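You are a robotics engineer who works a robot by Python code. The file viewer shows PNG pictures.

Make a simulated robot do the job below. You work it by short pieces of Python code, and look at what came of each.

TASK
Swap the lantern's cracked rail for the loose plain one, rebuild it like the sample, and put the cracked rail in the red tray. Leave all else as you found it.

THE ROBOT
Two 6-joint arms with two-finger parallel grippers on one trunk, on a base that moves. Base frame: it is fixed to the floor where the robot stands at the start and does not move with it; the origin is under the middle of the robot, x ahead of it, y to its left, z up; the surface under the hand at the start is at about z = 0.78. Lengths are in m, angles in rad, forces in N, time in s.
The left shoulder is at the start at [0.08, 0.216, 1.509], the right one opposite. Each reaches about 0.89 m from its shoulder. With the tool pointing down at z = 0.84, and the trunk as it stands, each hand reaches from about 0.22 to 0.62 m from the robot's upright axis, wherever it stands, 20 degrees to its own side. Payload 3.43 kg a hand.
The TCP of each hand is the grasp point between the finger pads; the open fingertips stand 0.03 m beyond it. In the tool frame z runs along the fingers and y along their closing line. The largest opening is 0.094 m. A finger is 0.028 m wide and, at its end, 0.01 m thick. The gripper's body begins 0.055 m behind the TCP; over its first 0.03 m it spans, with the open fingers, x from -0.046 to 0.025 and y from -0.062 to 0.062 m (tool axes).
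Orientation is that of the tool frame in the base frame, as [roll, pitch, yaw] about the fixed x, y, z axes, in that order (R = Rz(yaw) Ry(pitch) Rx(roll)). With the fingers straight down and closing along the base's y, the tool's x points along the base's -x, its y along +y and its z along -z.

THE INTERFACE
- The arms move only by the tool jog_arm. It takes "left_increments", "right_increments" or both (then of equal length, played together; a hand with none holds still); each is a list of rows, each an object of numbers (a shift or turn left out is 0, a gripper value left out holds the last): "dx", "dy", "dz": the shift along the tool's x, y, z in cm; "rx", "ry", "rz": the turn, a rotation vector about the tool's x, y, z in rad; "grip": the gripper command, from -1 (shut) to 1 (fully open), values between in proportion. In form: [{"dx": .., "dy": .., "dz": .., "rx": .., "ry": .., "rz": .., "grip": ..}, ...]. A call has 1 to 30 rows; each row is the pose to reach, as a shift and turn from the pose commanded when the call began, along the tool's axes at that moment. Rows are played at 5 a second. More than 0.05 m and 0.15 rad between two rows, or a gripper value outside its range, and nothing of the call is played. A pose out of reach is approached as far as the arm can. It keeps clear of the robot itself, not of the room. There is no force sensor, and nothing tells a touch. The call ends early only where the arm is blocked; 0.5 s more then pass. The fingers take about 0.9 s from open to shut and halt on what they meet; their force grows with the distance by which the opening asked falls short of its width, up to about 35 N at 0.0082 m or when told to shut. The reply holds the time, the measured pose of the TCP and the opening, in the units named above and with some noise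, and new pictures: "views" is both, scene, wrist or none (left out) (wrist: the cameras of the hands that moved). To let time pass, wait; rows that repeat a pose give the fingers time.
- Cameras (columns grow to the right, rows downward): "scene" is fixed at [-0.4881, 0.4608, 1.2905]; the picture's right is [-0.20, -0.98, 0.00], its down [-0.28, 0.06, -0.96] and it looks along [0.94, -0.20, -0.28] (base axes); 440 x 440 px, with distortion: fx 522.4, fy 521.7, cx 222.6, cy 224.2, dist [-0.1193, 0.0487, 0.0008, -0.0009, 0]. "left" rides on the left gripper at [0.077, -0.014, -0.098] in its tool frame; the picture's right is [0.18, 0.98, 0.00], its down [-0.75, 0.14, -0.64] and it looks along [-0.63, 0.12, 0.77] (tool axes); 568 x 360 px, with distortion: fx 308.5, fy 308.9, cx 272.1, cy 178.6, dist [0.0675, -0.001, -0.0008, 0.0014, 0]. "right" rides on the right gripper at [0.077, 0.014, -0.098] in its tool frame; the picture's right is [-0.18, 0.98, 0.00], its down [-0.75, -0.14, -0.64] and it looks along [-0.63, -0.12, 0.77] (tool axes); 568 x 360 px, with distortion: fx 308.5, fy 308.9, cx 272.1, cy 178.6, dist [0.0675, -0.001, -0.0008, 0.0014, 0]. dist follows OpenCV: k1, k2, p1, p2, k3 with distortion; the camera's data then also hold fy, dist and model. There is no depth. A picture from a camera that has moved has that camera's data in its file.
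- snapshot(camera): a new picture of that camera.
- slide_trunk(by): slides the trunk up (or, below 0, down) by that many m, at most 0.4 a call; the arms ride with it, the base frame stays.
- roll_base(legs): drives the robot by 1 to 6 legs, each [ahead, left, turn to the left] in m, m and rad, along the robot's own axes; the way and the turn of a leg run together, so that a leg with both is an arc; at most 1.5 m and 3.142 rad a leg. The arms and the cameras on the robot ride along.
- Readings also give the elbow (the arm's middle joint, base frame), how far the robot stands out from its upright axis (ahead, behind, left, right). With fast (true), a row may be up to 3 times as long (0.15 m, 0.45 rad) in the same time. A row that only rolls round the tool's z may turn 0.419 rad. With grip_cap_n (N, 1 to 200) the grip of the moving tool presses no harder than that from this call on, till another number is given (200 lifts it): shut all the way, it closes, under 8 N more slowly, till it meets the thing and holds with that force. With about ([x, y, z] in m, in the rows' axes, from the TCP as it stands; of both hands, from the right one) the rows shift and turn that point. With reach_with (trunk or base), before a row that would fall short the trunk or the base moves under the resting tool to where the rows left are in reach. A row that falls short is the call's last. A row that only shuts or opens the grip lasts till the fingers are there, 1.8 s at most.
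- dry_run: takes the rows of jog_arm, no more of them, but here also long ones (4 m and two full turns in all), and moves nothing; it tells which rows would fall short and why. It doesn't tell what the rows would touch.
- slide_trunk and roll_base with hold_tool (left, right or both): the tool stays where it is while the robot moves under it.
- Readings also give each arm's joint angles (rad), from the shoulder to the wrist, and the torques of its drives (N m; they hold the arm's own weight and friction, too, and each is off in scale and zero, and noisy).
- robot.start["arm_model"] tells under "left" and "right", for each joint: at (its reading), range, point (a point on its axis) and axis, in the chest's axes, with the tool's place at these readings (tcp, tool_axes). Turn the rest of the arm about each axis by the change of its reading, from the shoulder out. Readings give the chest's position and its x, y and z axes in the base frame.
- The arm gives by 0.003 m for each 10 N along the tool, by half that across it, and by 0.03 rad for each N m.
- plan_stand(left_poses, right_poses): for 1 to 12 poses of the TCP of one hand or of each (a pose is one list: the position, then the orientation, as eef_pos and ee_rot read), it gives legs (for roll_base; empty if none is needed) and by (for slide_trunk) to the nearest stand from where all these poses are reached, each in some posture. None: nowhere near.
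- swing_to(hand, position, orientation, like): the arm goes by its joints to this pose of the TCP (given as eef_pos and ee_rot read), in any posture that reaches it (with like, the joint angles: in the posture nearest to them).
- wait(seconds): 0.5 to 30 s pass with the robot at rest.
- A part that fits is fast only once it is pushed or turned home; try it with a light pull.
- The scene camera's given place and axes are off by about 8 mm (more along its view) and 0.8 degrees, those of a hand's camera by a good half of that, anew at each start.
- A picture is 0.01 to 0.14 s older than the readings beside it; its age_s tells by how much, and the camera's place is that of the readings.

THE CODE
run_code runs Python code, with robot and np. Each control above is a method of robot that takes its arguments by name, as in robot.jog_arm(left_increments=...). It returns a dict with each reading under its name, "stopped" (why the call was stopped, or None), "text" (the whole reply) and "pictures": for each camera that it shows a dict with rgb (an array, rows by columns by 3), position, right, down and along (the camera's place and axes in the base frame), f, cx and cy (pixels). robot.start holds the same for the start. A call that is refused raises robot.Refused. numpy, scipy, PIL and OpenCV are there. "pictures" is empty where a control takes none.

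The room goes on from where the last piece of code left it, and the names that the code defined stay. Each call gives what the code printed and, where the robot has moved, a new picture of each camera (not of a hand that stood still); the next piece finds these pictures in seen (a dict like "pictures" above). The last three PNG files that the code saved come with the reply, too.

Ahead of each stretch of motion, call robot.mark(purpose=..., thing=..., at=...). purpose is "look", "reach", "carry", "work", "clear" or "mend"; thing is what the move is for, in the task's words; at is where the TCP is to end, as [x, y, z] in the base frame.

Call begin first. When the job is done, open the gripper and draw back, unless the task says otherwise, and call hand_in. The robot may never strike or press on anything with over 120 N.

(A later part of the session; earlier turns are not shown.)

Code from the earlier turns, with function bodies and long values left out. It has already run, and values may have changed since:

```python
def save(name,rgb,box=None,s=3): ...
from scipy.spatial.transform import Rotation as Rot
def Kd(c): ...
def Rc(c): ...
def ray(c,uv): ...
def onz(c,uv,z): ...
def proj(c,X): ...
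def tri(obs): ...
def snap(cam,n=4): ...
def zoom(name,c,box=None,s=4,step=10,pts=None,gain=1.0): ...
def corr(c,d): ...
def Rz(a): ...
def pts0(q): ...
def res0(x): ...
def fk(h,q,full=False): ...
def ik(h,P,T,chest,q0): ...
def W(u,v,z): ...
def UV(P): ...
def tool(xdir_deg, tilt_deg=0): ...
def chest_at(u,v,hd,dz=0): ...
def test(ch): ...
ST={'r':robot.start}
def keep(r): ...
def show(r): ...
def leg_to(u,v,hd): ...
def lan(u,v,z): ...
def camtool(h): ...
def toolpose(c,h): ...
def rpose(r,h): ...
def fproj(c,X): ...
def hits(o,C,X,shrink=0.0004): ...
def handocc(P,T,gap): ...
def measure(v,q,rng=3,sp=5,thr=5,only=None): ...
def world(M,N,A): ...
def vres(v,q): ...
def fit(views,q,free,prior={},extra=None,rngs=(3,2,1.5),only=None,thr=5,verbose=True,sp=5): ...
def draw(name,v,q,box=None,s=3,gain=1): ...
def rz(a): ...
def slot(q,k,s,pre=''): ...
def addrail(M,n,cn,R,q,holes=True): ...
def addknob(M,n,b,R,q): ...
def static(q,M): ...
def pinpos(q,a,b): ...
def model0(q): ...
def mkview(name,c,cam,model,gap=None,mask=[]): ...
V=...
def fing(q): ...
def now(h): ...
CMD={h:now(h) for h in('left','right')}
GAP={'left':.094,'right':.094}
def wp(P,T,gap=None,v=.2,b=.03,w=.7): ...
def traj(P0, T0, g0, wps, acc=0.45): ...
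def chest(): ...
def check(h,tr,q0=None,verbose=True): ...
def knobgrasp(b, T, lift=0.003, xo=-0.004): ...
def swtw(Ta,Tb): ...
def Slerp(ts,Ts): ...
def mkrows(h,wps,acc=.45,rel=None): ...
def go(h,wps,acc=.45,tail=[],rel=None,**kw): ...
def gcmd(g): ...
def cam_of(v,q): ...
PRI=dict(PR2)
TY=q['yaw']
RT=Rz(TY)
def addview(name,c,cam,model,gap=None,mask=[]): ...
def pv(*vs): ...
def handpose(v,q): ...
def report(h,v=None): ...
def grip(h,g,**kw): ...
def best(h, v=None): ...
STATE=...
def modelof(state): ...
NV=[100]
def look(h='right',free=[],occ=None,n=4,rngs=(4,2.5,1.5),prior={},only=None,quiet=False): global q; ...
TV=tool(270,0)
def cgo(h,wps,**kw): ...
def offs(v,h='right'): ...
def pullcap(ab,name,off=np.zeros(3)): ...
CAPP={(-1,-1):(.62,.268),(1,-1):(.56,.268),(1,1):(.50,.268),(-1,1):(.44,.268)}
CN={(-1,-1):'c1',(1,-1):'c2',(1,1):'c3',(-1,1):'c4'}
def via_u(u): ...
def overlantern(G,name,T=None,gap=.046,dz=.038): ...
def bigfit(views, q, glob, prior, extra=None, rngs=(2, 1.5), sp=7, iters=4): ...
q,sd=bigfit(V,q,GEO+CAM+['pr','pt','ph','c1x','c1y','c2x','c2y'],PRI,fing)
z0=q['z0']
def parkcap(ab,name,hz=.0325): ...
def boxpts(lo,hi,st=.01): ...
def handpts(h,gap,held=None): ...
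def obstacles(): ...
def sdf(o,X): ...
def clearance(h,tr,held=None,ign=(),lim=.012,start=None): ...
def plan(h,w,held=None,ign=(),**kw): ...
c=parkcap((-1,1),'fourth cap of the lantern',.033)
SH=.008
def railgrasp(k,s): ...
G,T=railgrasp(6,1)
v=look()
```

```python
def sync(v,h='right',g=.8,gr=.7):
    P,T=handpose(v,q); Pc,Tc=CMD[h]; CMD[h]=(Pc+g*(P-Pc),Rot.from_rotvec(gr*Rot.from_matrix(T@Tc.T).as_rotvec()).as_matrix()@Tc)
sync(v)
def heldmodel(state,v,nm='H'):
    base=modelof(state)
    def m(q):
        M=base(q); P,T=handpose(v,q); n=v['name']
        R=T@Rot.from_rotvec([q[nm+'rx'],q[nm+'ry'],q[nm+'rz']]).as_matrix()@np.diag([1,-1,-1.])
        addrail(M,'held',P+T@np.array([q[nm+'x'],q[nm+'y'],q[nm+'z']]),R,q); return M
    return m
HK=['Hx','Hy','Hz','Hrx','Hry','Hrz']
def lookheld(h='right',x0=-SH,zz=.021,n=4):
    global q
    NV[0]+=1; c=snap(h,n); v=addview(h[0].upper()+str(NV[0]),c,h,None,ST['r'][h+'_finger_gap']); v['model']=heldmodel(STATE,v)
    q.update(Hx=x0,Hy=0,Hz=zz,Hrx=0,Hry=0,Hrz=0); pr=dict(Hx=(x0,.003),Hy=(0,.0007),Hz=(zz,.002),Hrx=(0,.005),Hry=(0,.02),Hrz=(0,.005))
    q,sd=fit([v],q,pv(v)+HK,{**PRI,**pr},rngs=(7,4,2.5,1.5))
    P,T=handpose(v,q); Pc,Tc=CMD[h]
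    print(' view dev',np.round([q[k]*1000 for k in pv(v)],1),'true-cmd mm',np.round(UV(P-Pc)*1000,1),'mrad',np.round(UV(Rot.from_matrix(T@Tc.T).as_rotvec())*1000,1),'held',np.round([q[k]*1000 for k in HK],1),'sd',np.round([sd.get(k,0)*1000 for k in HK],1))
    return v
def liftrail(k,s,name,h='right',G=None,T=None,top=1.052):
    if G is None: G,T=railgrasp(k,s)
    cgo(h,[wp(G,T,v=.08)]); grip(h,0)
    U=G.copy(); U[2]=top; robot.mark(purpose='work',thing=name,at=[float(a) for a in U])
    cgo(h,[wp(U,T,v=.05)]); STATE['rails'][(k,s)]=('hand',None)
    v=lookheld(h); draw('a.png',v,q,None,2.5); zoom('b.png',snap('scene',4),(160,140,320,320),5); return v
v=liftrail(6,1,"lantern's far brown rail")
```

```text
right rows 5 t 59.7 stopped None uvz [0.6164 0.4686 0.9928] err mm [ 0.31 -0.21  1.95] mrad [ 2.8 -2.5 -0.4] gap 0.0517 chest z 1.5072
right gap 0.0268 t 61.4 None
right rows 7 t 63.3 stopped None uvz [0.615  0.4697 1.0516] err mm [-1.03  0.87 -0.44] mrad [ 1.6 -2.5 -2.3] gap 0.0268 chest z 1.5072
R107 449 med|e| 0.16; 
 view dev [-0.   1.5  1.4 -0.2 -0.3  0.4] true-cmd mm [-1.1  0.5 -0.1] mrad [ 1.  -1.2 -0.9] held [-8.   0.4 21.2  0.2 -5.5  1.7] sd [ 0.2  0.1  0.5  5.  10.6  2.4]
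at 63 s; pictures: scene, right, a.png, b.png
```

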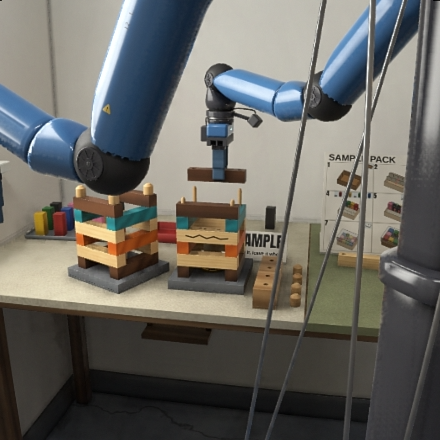

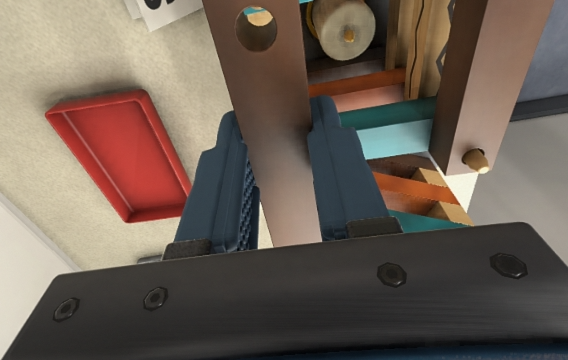

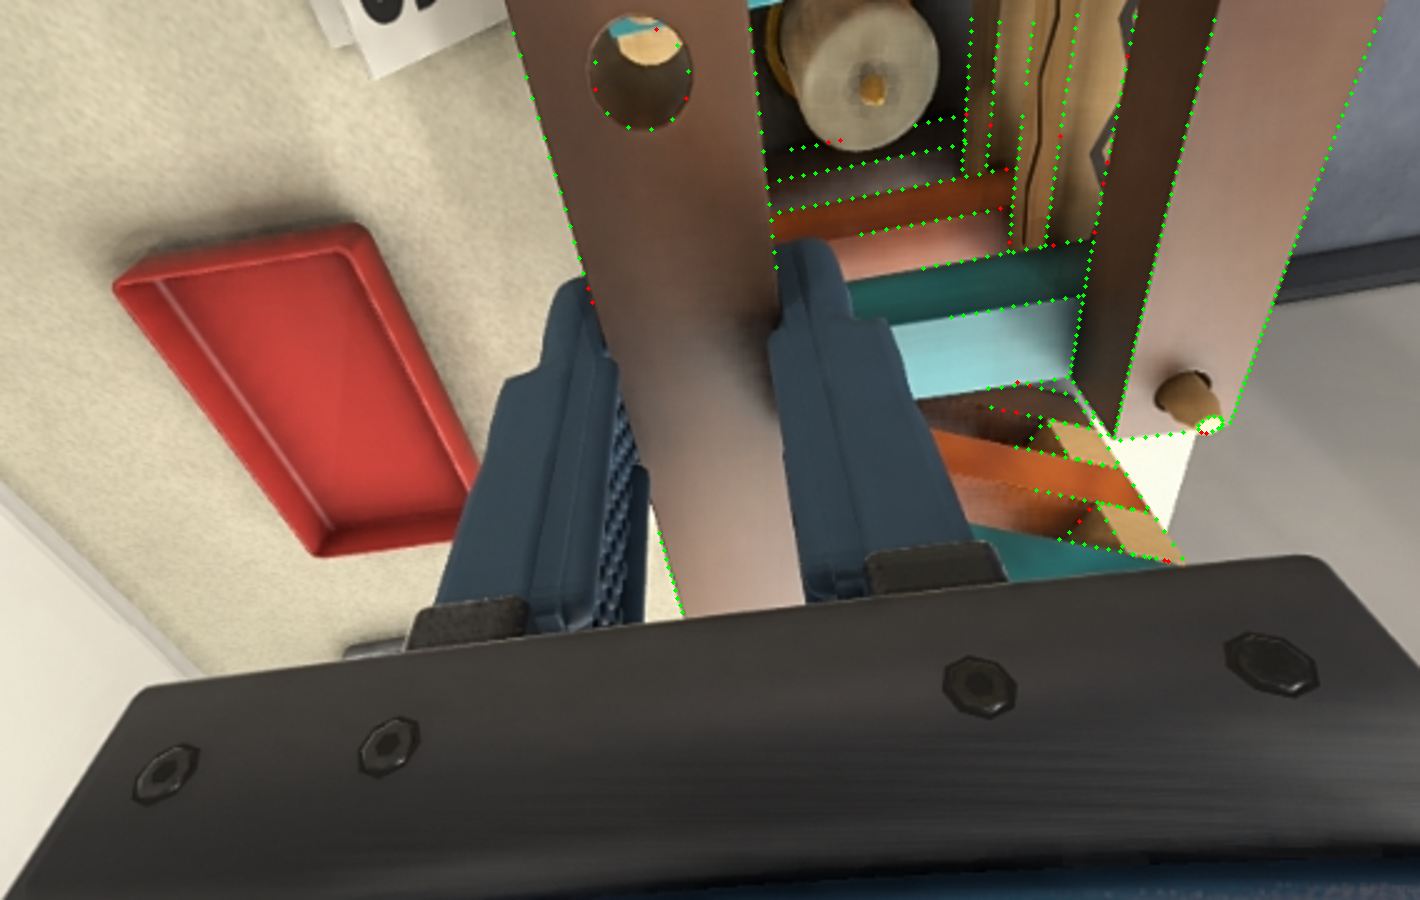

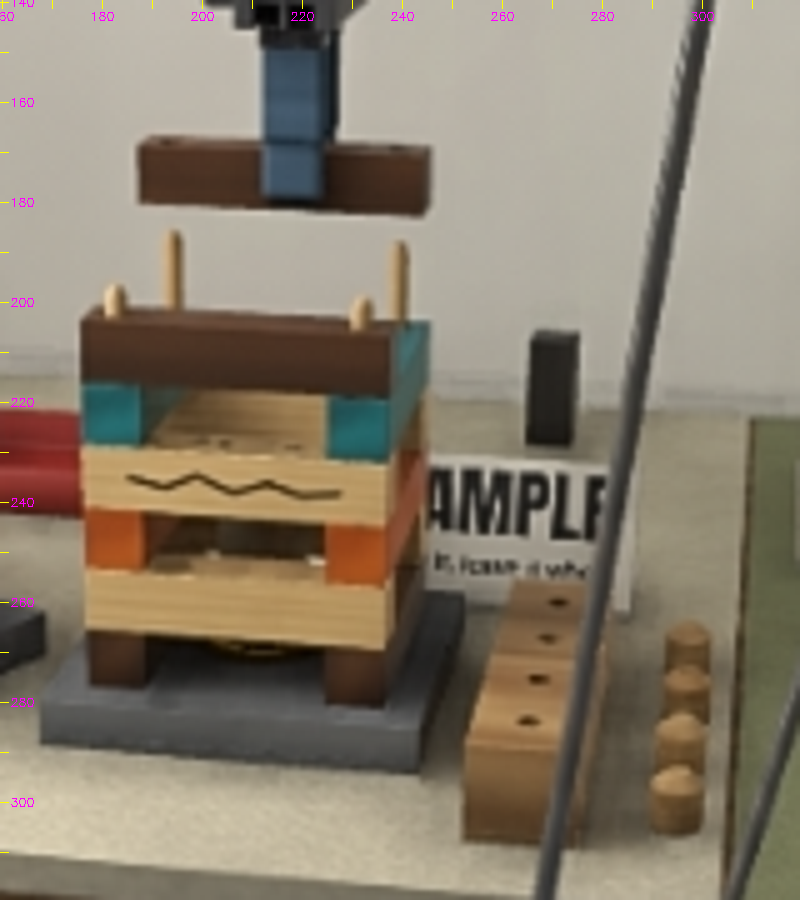

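```python
REF={'b+':v}
def m_loose(q):
    M={}; addrail(M,'loose',np.array([q['rx'],q['ry'],q['z0']+q['h']/2+q['rz']]),rz(q['ryaw']+np.pi/2),q); return M
vs=[dict(V[2],model=m_loose),dict(V[1],model=m_loose,mask=[[(392,220),(420,220),(402,290),(388,290)]])]
qq,sd=fit(vs,dict(q,rz=0.),['rx','ry','ryaw','rz'],sp=3); print([(k,round(qq[k],4),round(sd[k],4)) for k in ['rx','ry','ryaw','rz']])
RP={(6,1):(.615,.135),(6,-1):(.552,.135),(5,-1):(.445,.185),(5,1):(.445,.115)}; RN={(6,1):'bf',(6,-1):'bn',(5,-1):'tr',(5,1):'tl'}
def parkpose(ks,dz=0):
    T=tool(180 if ks[0]%2 else 270,0); return W(*RP[ks],z0+q['h']+.006+dz)+T[:,0]*SH,T
Pt,T=parkpose((6,1),.0003)
w=[wp(W(.616,.27,1.052),T,b=.06),wp(Pt+[0,0,.07],T,b=.05),wp(Pt,T,v=.06)]
tr=plan('right',w,-SH)
```

```text
R0 76 med|e| 0.21; S0 80 med|e| 0.28; 
[('rx', np.float64(0.6861), np.float64(0.0002)), ('ry', np.float64(-0.1835), np.float64(0.0002)), ('ryaw', np.float64(-0.5161), np.float64(0.0023)), ('rz', np.float64(0.0007), np.float64(0.0002))]
rows 19 max ik err mm 0.0 q min [-0.17  0.05  1.16 -0.   -1.95 -1.33] max [ 0.46  0.6   1.72 -0.   -1.27 -0.7 ]
 close: {}
  every row is in reach
at 63 s; pictures: scene
```

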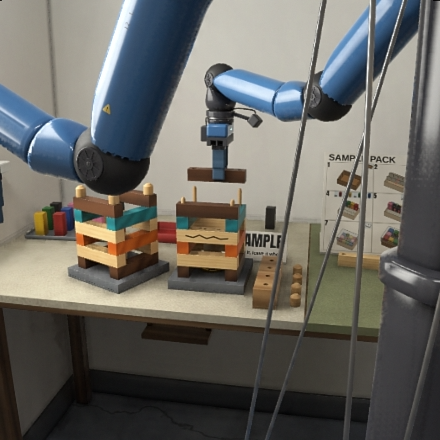

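```python
def safe(h,w,held=None,ign=(),lim=.004,**kw):
    rows,tr,_=mkrows(h,w,rel=CMD[h]); res=clearance(h,tr,held,ign)
    assert all(d>=lim for d,i in res.values()),'too close'
    return cgo(h,w,**kw)
def parkrail(ks,name,via,dz=.0006):
    Pt,T=parkpose(ks,dz); robot.mark(purpose='carry',thing=name,at=[float(a) for a in Pt])
    safe('right',[wp(W(*p),T,b=b) for p,b in via]+[wp(Pt+[0,0,.07],T,b=.05),wp(Pt,T,v=.06)],-SH)
    c0=snap('right',2); robot.mark(purpose='clear',thing=name,at=[float(a) for a in Pt+[0,0,.06]]); grip('right',.046); c1=snap('right',3)
    n=RN[ks]; q[n+'x'],q[n+'y']=W(*RP[ks],0)[:2]; q[n+'a']=TY+(0 if ks[0]%2 else np.pi/2); STATE['rails'][ks]=('table',n)
    d=dict(c0); d['rgb']=np.hstack([c0['rgb'][:260,130:430],c1['rgb'][:260,130:430]]); zoom('b.png',d,None,2); return c1
def overrail(ks,name,via,z=1.042,gap=.052):
    G,T=railgrasp(*ks); Pc,Tc=CMD['right']; U=G.copy(); U[2]=z; robot.mark(purpose='reach',thing=name,at=[float(a) for a in G])
    safe('right',[wp(Pc+[0,0,.06],Tc,b=.04)]+[wp(W(*p),T,gap,b=b) for p,b in via]+[wp(U,T,gap)])
    v=look(); sync(v); draw('a.png',v,q,None,2.5); return v
PC={}
PC['bf']=parkrail((6,1),'far brown rail',[((.616,.27,1.052),.06)])
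v=overrail((6,-1),"lantern's near brown rail",[((.55,.32,1.04),.05)])
```

```text
close: {}
right rows 19 t 67.6 stopped None uvz [0.6151 0.1277 0.8179] err mm [0.05 0.72 0.97] mrad [ 3.3 -1.5 -0.4] gap 0.0268 chest z 1.5095
right gap 0.0458 t 68.2 None
 close: {('tips', 'bf'): (0.0091, 1.0), ('fing', 'bf'): (0.011, 0.0)}
right rows 14 t 72.0 stopped None uvz [0.5011 0.4682 1.0418] err mm [-0.78 -0.54 -0.24] mrad [ 3.6  1.7 -4.4] gap 0.0523 chest z 1.5085
R108 519 med|e| 0.18; 
 view dev [-1.3  1.2  1.1  0.3  0.7  0.3] true-cmd mm [-0.8  0.2  0.1] mrad [ 1.9  2.3 -3.3] {}
at 72 s; pictures: scene, right, b.png, a.png
```

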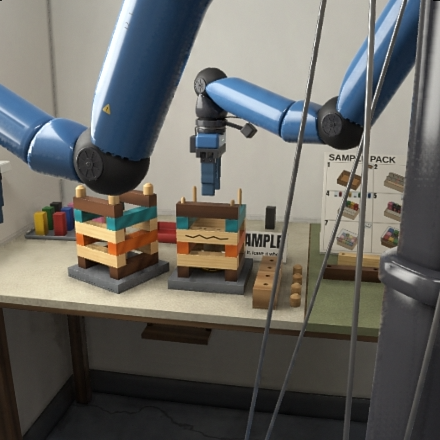

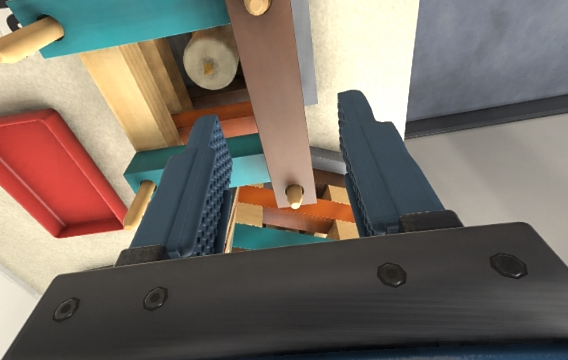

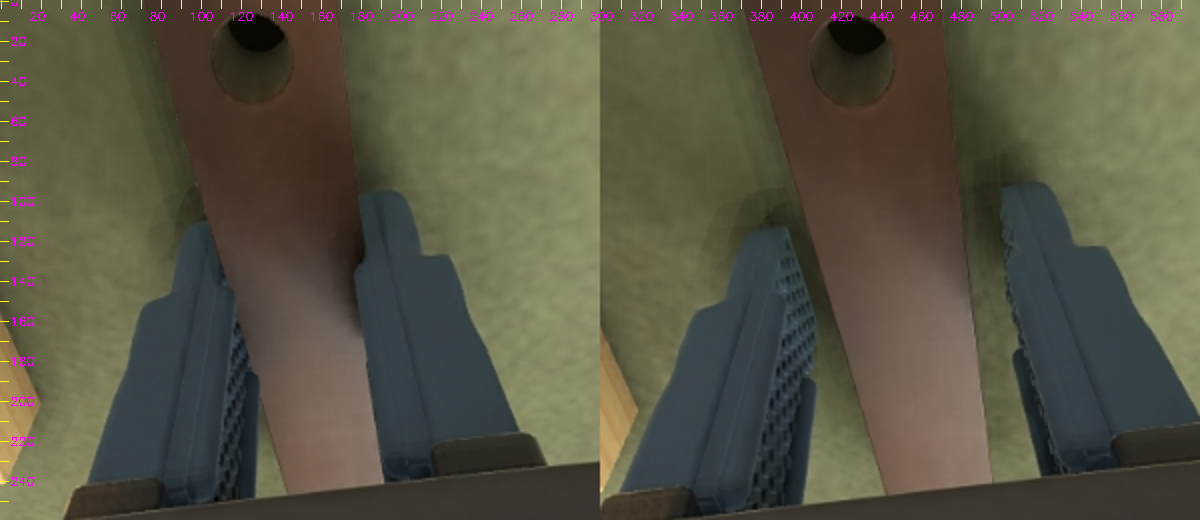

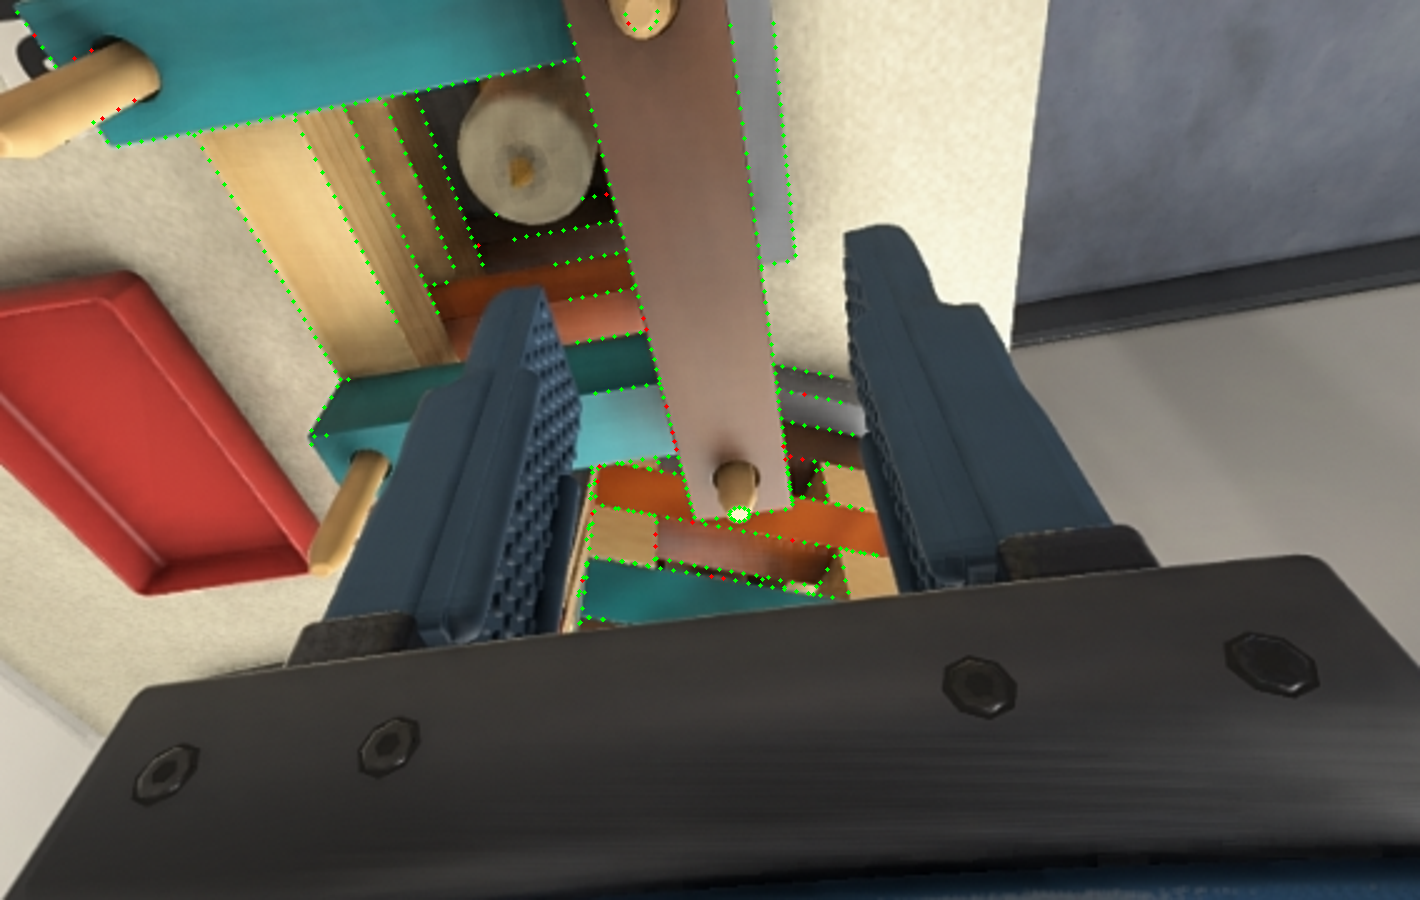

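```python
v=liftrail(6,-1,"lantern's near brown rail"); REF['b-']=v
Pt,T=parkpose((6,-1),.0008)
w=[wp(W(.56,.27,1.047),T,b=.06),wp(Pt+[0,0,.07],T,b=.05),wp(Pt,T,v=.06)]
tr=plan('right',w,-SH)
```

```text
right rows 5 t 73.3 stopped None uvz [0.5023 0.4683 0.9927] err mm [ 0.47 -0.47  1.81] mrad [1.7 1.9 3.7] gap 0.0523 chest z 1.5085
right gap 0.0269 t 74.5 None
right rows 7 t 76.2 stopped None uvz [0.5014 0.4686 1.0529] err mm [-0.39 -0.17  0.91] mrad [0.5 1.9 4.1] gap 0.0269 chest z 1.5085
R109 308 med|e| 0.18; 
 view dev [-0.5  0.9  1.6  0.   0.3 -0.5] true-cmd mm [-0.5  0.1  0.4] mrad [-0.2  2.6  5.7] held [-7.9  0.4 21.5  0.6 12.7  3.1] sd [ 0.2  0.1  0.5  5.  10.6  2.4]
rows 19 max ik err mm 0.0 q min [-0.34 -0.11  1.36 -0.   -1.99 -1.28] max [ 0.41  0.41  1.87 -0.   -1.29 -0.53]
 close: {}
  every row is in reach
at 76 s; pictures: scene, right, a.png, b.png
```

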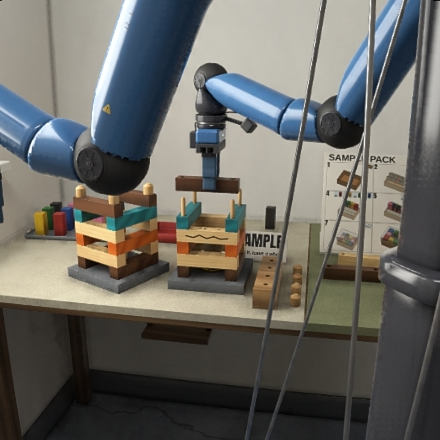

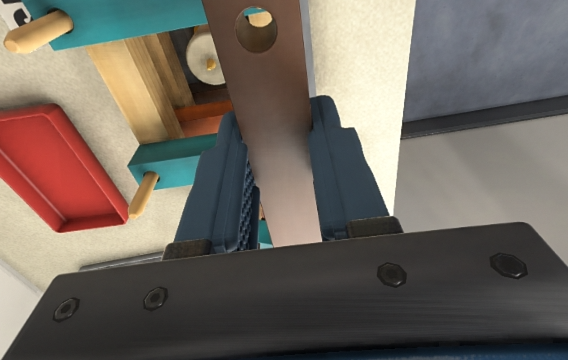

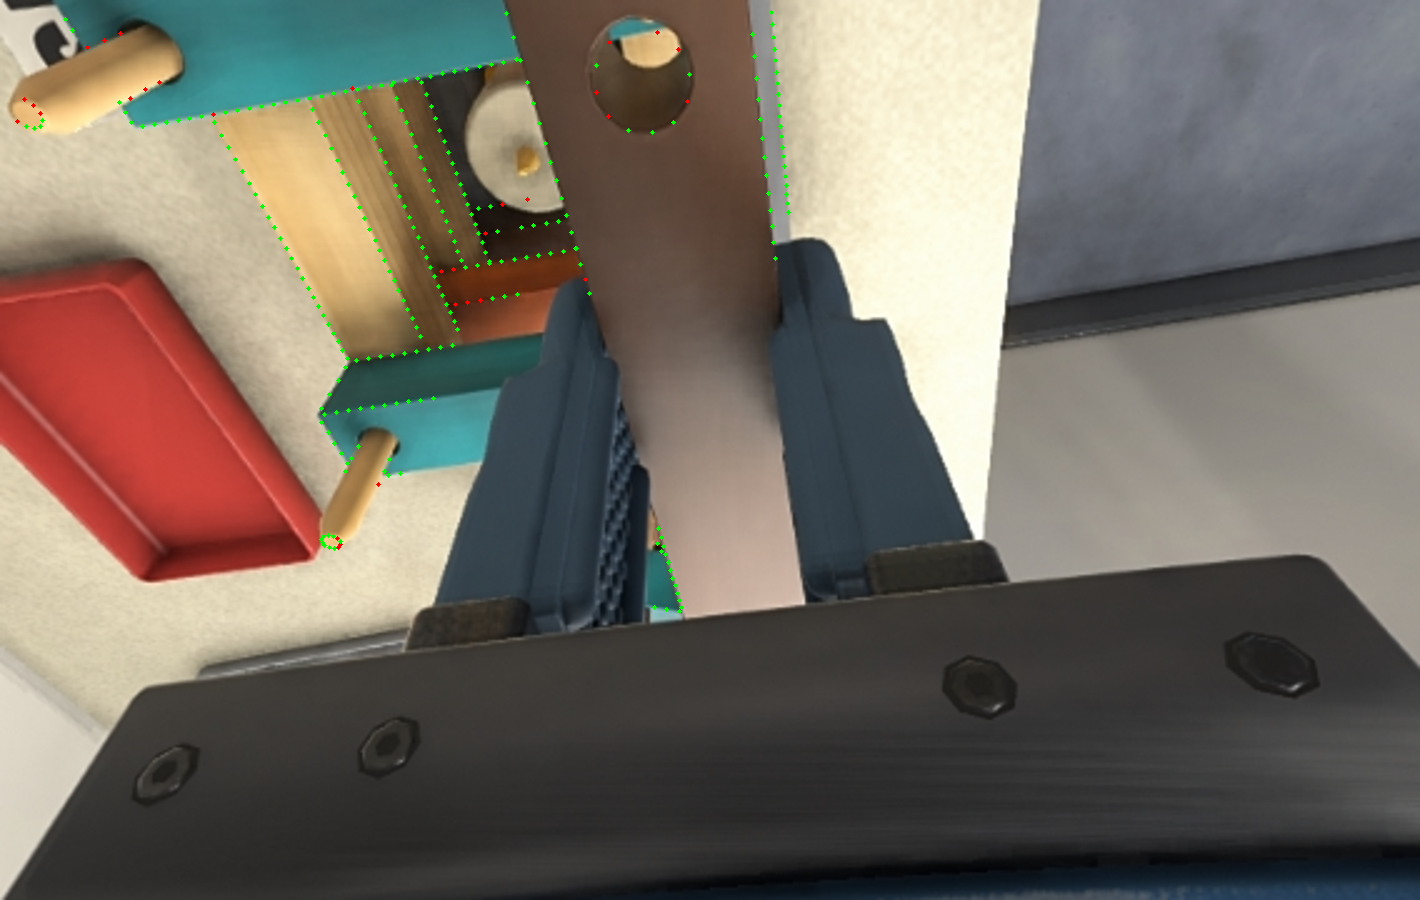

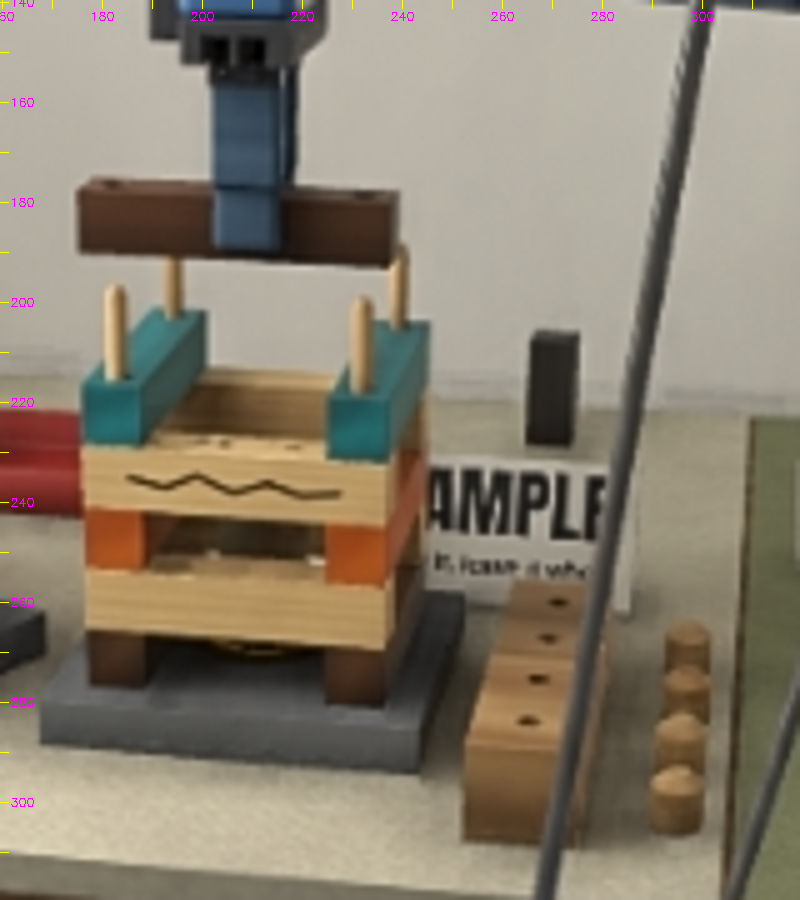

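```python
q['pr']=.0046
PC['bn']=parkrail((6,-1),'near brown rail',[((.56,.27,1.047),.06)],.0008)
v=overrail((5,1),"lantern's left teal rail",[((.55,.31,1.04),.05)])
G,T=railgrasp(5,1); tr=plan('right',[wp(G,T,v=.08)])
```

```text
close: {}
right rows 19 t 80.3 stopped None uvz [0.5553 0.1272 0.8184] err mm [3.33 0.15 1.29] mrad [1.9 3.6 3.3] gap 0.0269 chest z 1.5085
right gap 0.0457 t 81.1 None
 close: {('tips', 'bn'): (0.0092, 1.0), ('fing', 'bn'): (0.0111, 0.0), ('fing', 'bf'): (0.0111, 0.0)}
right rows 21 t 86.4 stopped None uvz [0.5515 0.5318 1.0411] err mm [ 0.58 -2.12 -0.89] mrad [ 2.4 -1.8  3.7] gap 0.0518 chest z 1.5085
R110 866 med|e| 0.22; 
 view dev [-0.4 -0.5 -0.6 -0.2  1.2  1.6] true-cmd mm [-0.  -1.1  0.7] mrad [ 2.2 -2.4  3.1] {}
rows 7 max ik err mm 0.0 q min [-0.34  0.68  0.61 -0.   -1.66  1.03] max [-0.34  0.75  0.98 -0.   -1.36  1.03]
 close: {('tips', 'r5+1'): (0.012, 4.5)}
  every row is in reach
at 86 s; pictures: scene, right, b.png, a.png
```

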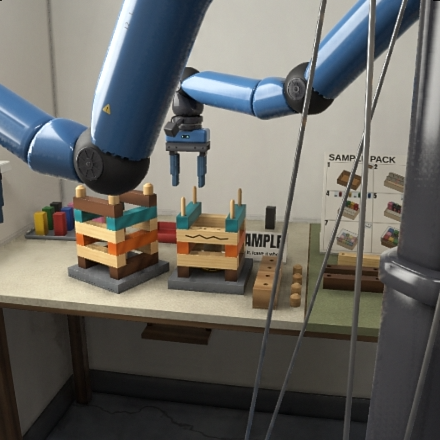

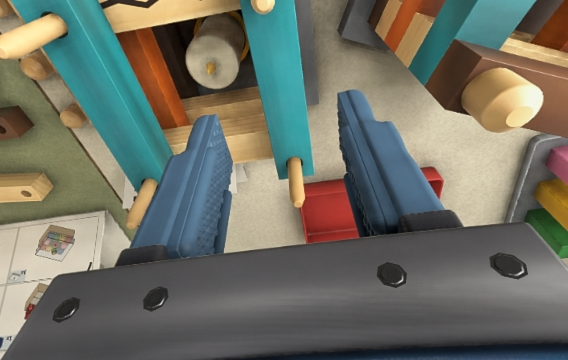

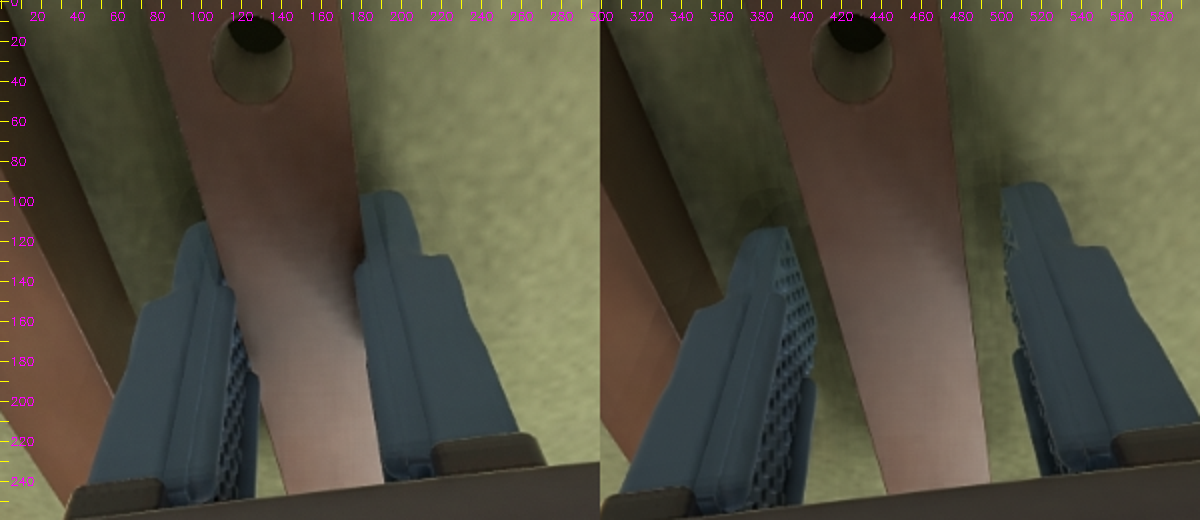

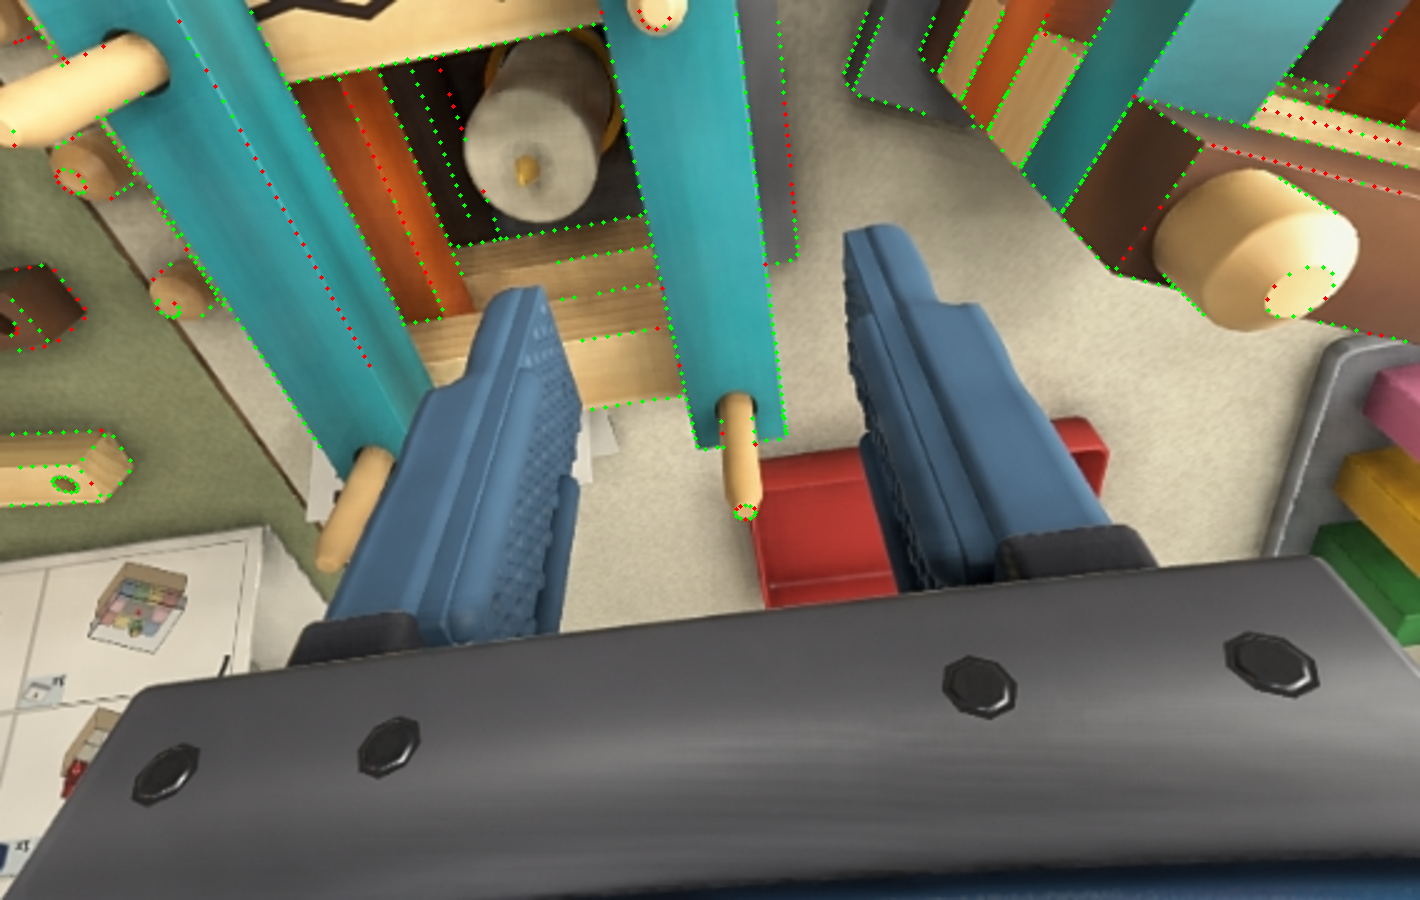

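```python
def VV(n): return [a for a in V if a['name']==n][0]
cc={n:cam_of(VV(n),q) for n in('R106','R108','R110','R4')}
X,e=tri([(cc['R106'],(354,43.5)),(cc['R108'],(208,69)),(cc['R110'],(211,70)),(cc['R4'],(243,87))]); print('flame',UV(X),e)
X,e=tri([(cc['R106'],(351,36)),(cc['R108'],(210.5,64)),(cc['R110'],(213,61.5)),(cc['R4'],(248,92.5))]); print('candle top',UV(X),e, 26.5/308*((X-cc['R108']['position'])@cc['R108']['along']))
CANDLE=X
v=liftrail(5,1,"lantern's left teal rail"); REF['t+']=v
Pt,T=parkpose((5,1),.0008)
w=[wp(W(.56,.31,1.047),T,b=.06),wp(Pt+[0,0,.07],T,b=.05),wp(Pt,T,v=.06)]
tr=plan('right',w,-SH)
```

```text
flame [0.5592 0.4767 0.8894] [array([-0.9,  0.7]), array([-0.6,  0.6]), array([-1.1, -1.1]), array([-0. ,  0.4])]
candle top [0.559  0.4764 0.8748] [array([-1.1,  1.9]), array([-0.3, -1.4]), array([-0.9,  0.6]), array([-1. ,  1.2])] 0.022578093788117898
right rows 7 t 88.2 stopped None uvz [0.5515 0.536  0.9608] err mm [0.58 2.06 0.1 ] mrad [ 2.2 -2.1  3.5] gap 0.0518 chest z 1.5085
right gap 0.0269 t 89.4 None
right rows 10 t 91.9 stopped None uvz [0.5515 0.5336 1.0509] err mm [ 0.55 -0.29 -1.06] mrad [ 0.4 -0.6  2.7] gap 0.0269 chest z 1.5085
R111 839 med|e| 0.21; 
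 view dev [ 0.9 -2.2  0.4 -0.7  0.9 -0.1] true-cmd mm [-0.4  0.2 -1.1] mrad [ 2.1 -2.3  3.1] held [-7.7  0.4 19.3  0.3  2.2 -0.2] sd [0.2 0.1 0.4 5.  9.2 2.1]
rows 21 max ik err mm 0.0 q min [-0.33 -0.41  1.07 -0.   -1.96  0.4 ] max [ 0.3   0.66  1.93 -0.   -1.25  1.03]
 close: {}
  every row is in reach
at 92 s; pictures: scene, right, a.png, b.png
```

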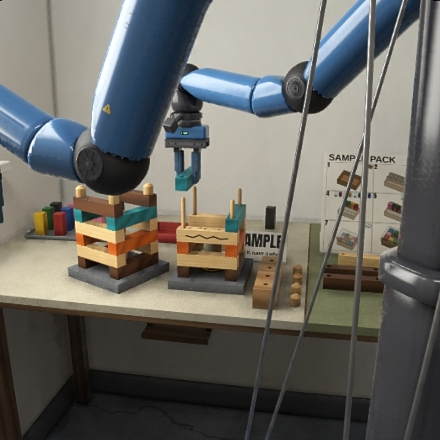

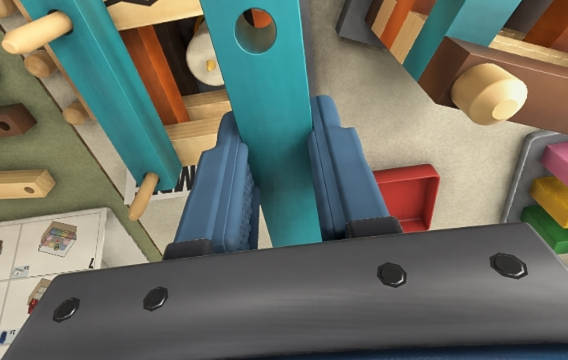

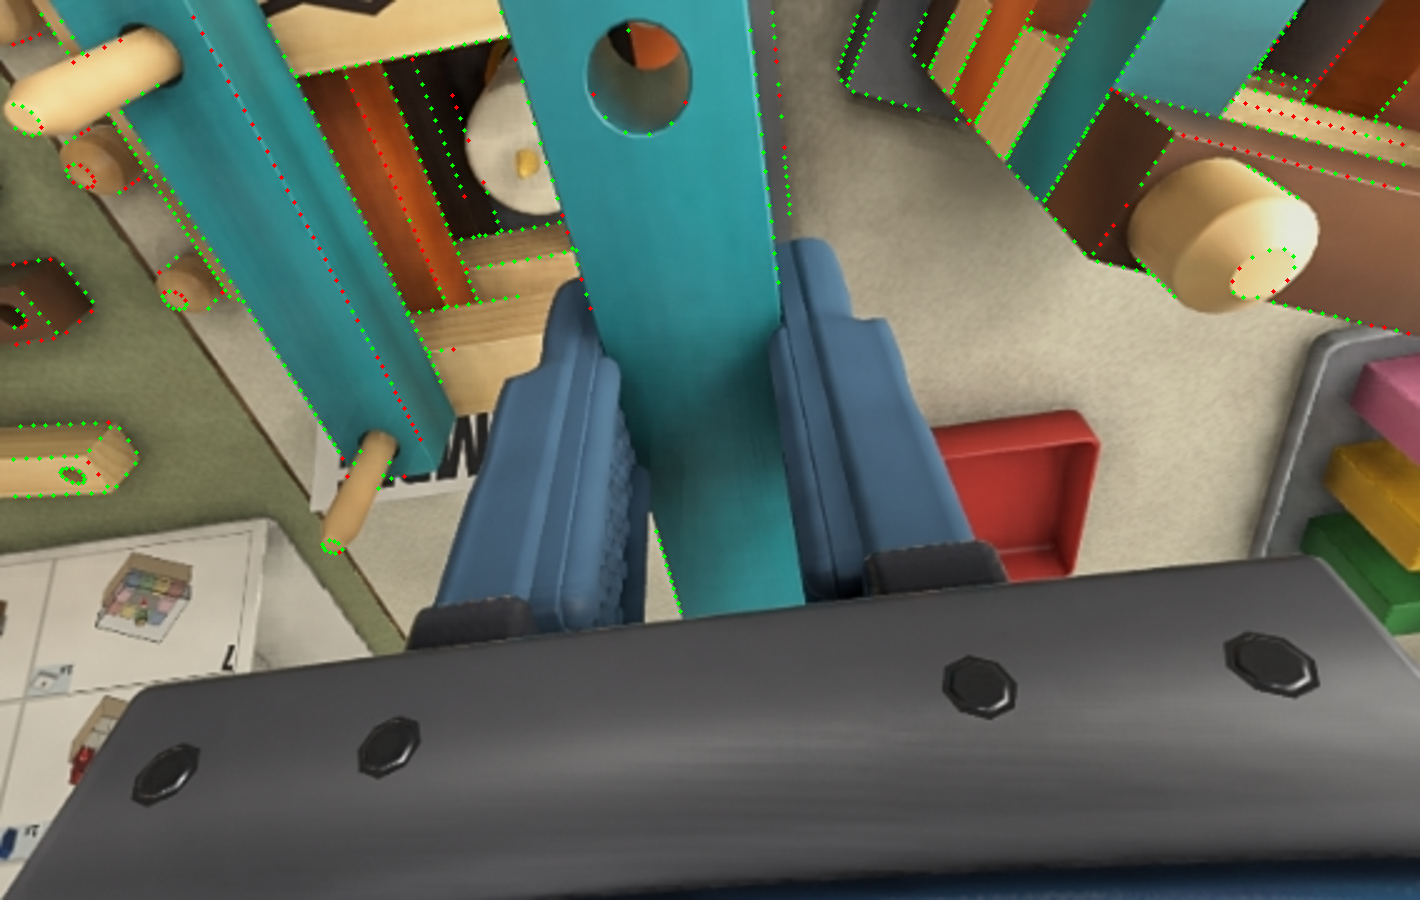

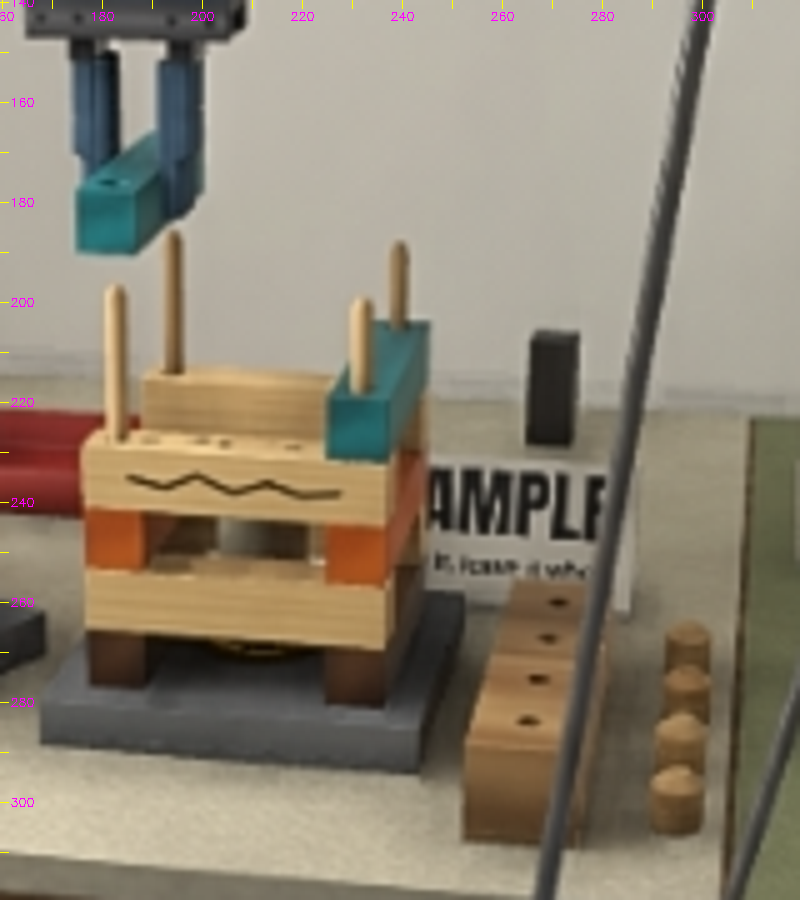

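```python
q['bnx'],q['bny']=W(.555,.135,0)[:2]
PC['tl']=parkrail((5,1),'left teal rail',[((.56,.31,1.047),.06)],-.0005)
v=overrail((5,-1),"lantern's right teal rail",[((.53,.31,1.035),.05)])
```

```text
close: {}
right rows 21 t 96.4 stopped None uvz [0.4373 0.116  0.8162] err mm [0.27 0.99 0.4 ] mrad [ 0.3 -0.2  1.5] gap 0.0269 chest z 1.5085
right gap 0.0459 t 97.1 None
 close: {('tips', 'tl'): (0.0092, 1.0), ('fing', 'tl'): (0.0102, 0.0)}
right rows 14 t 100.6 stopped None uvz [0.5518 0.4195 1.0429] err mm [ 0.85 -0.19  0.88] mrad [-6.4  4.   3.9] gap 0.0519 chest z 1.5085
R112 736 med|e| 0.26; 
 view dev [ 2.5 -0.5  0.9  0.4  0.1 -1.1] true-cmd mm [ 1.2  0.  -0.2] mrad [-3.9  4.5  4.8] {}
at 101 s; pictures: scene, right, b.png, a.png
```

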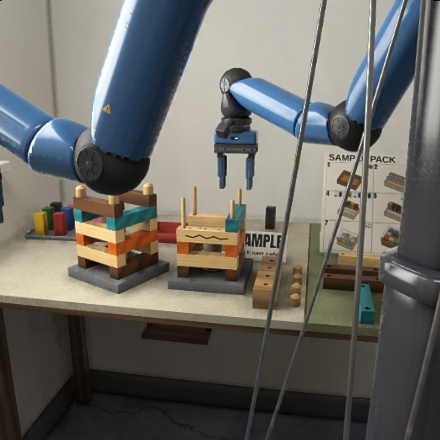

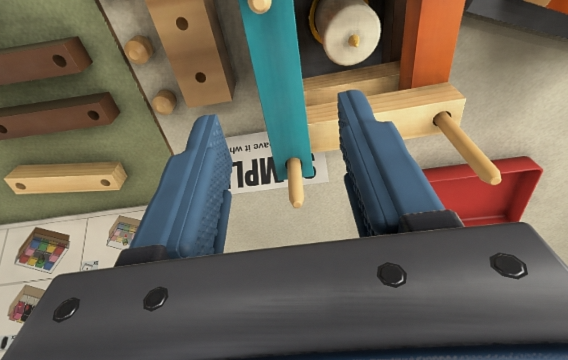

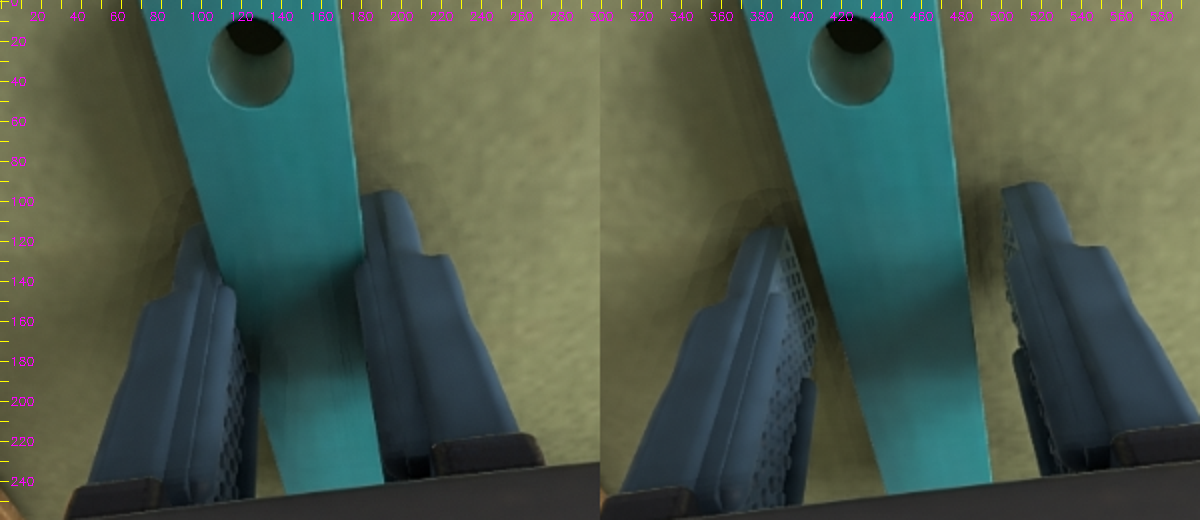

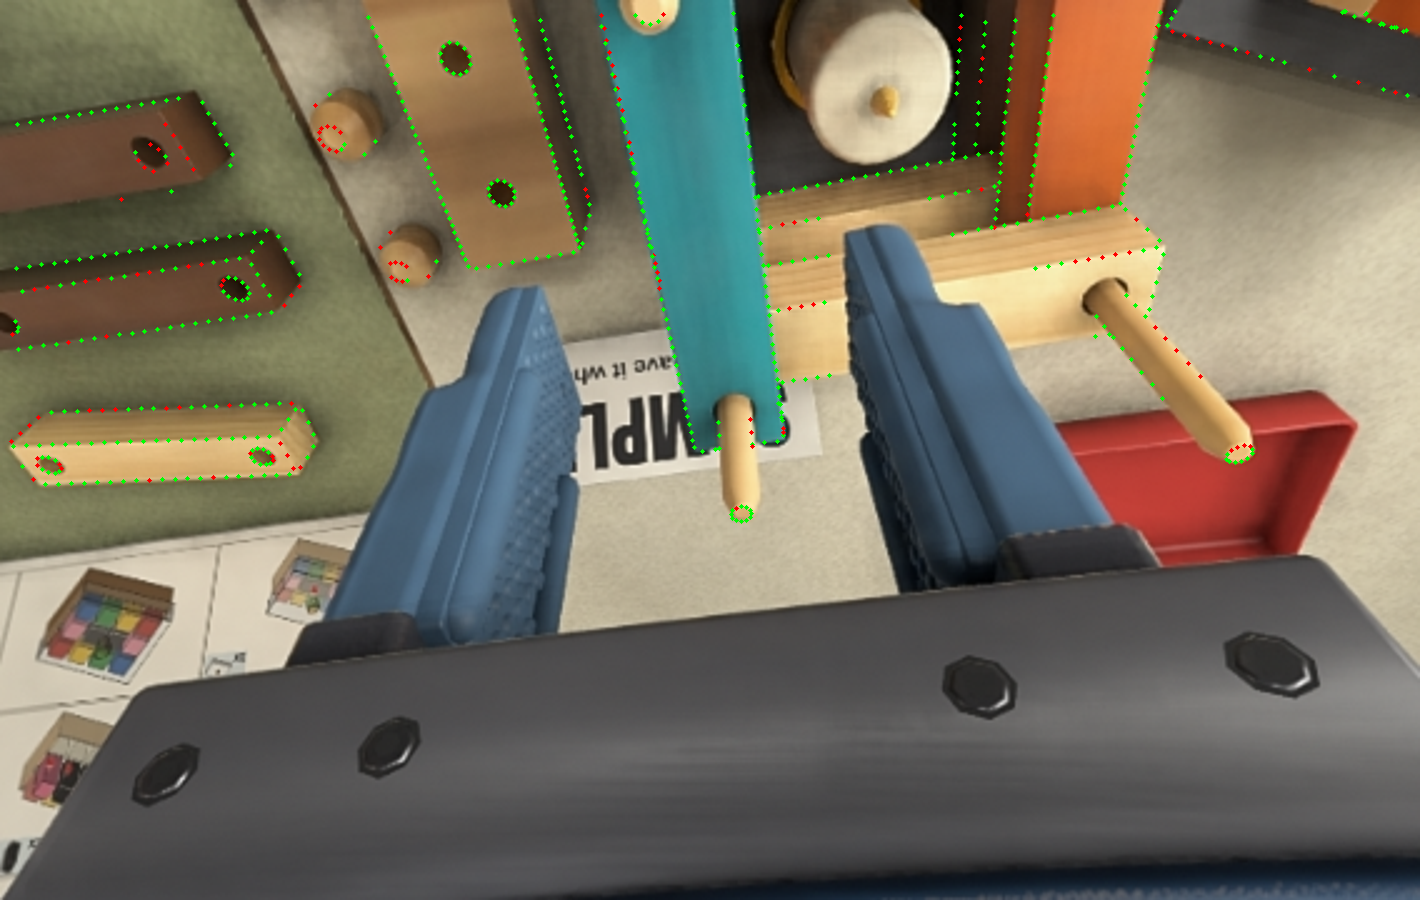

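```python
v=liftrail(5,-1,"lantern's right teal rail"); REF['t-']=v
Pt,T=parkpose((5,-1),.0003)
w=[wp(W(.54,.31,1.04),T,b=.05),wp(Pt+[0,0,.07],T,b=.05),wp(Pt,T,v=.06)]
tr=plan('right',w,-SH)
print('left',UV(CMD['left'][0]),UV(now('left')[0]),ST['r']['left_joint angles'], np.degrees(np.arctan2(*UV(now('left')[1][:,0])[[1,0]])))
```

```text
right rows 6 t 102.2 stopped None uvz [0.5504 0.4187 0.9617] err mm [-0.54 -0.99  0.98] mrad [ 3.4 -0.9 -5.6] gap 0.0519 chest z 1.5085
right gap 0.0265 t 103.1 None
right rows 10 t 105.5 stopped None uvz [0.5508 0.4201 1.0533] err mm [-0.16  0.42  1.35] mrad [ 3.3 -2.5 -6.7] gap 0.0265 chest z 1.5085
R113 596 med|e| 0.25; 
 view dev [ 1.4  1.8  2.   0.1  0.2 -1.4] true-cmd mm [-0.1  0.7 -0. ] mrad [ 3.9 -0.3 -4.7] held [-7.4  0.4 19.6  0.7  6.6 -0.8] sd [0.2 0.1 0.5 4.9 9.9 2.3]
rows 16 max ik err mm 0.0 q min [-0.2  -0.31  1.54 -0.   -1.96  0.68] max [ 0.02  0.36  1.88 -0.   -1.28  0.9 ]
 close: {}
  every row is in reach
left [0.09   0.7974 1.0666] [0.0906 0.7964 1.0677] [0.616, 0.286, 0.0, 1.724, 0.0, -2.011, -0.616] -139.83567841909067
at 105 s; pictures: scene, right, a.png, b.png
```

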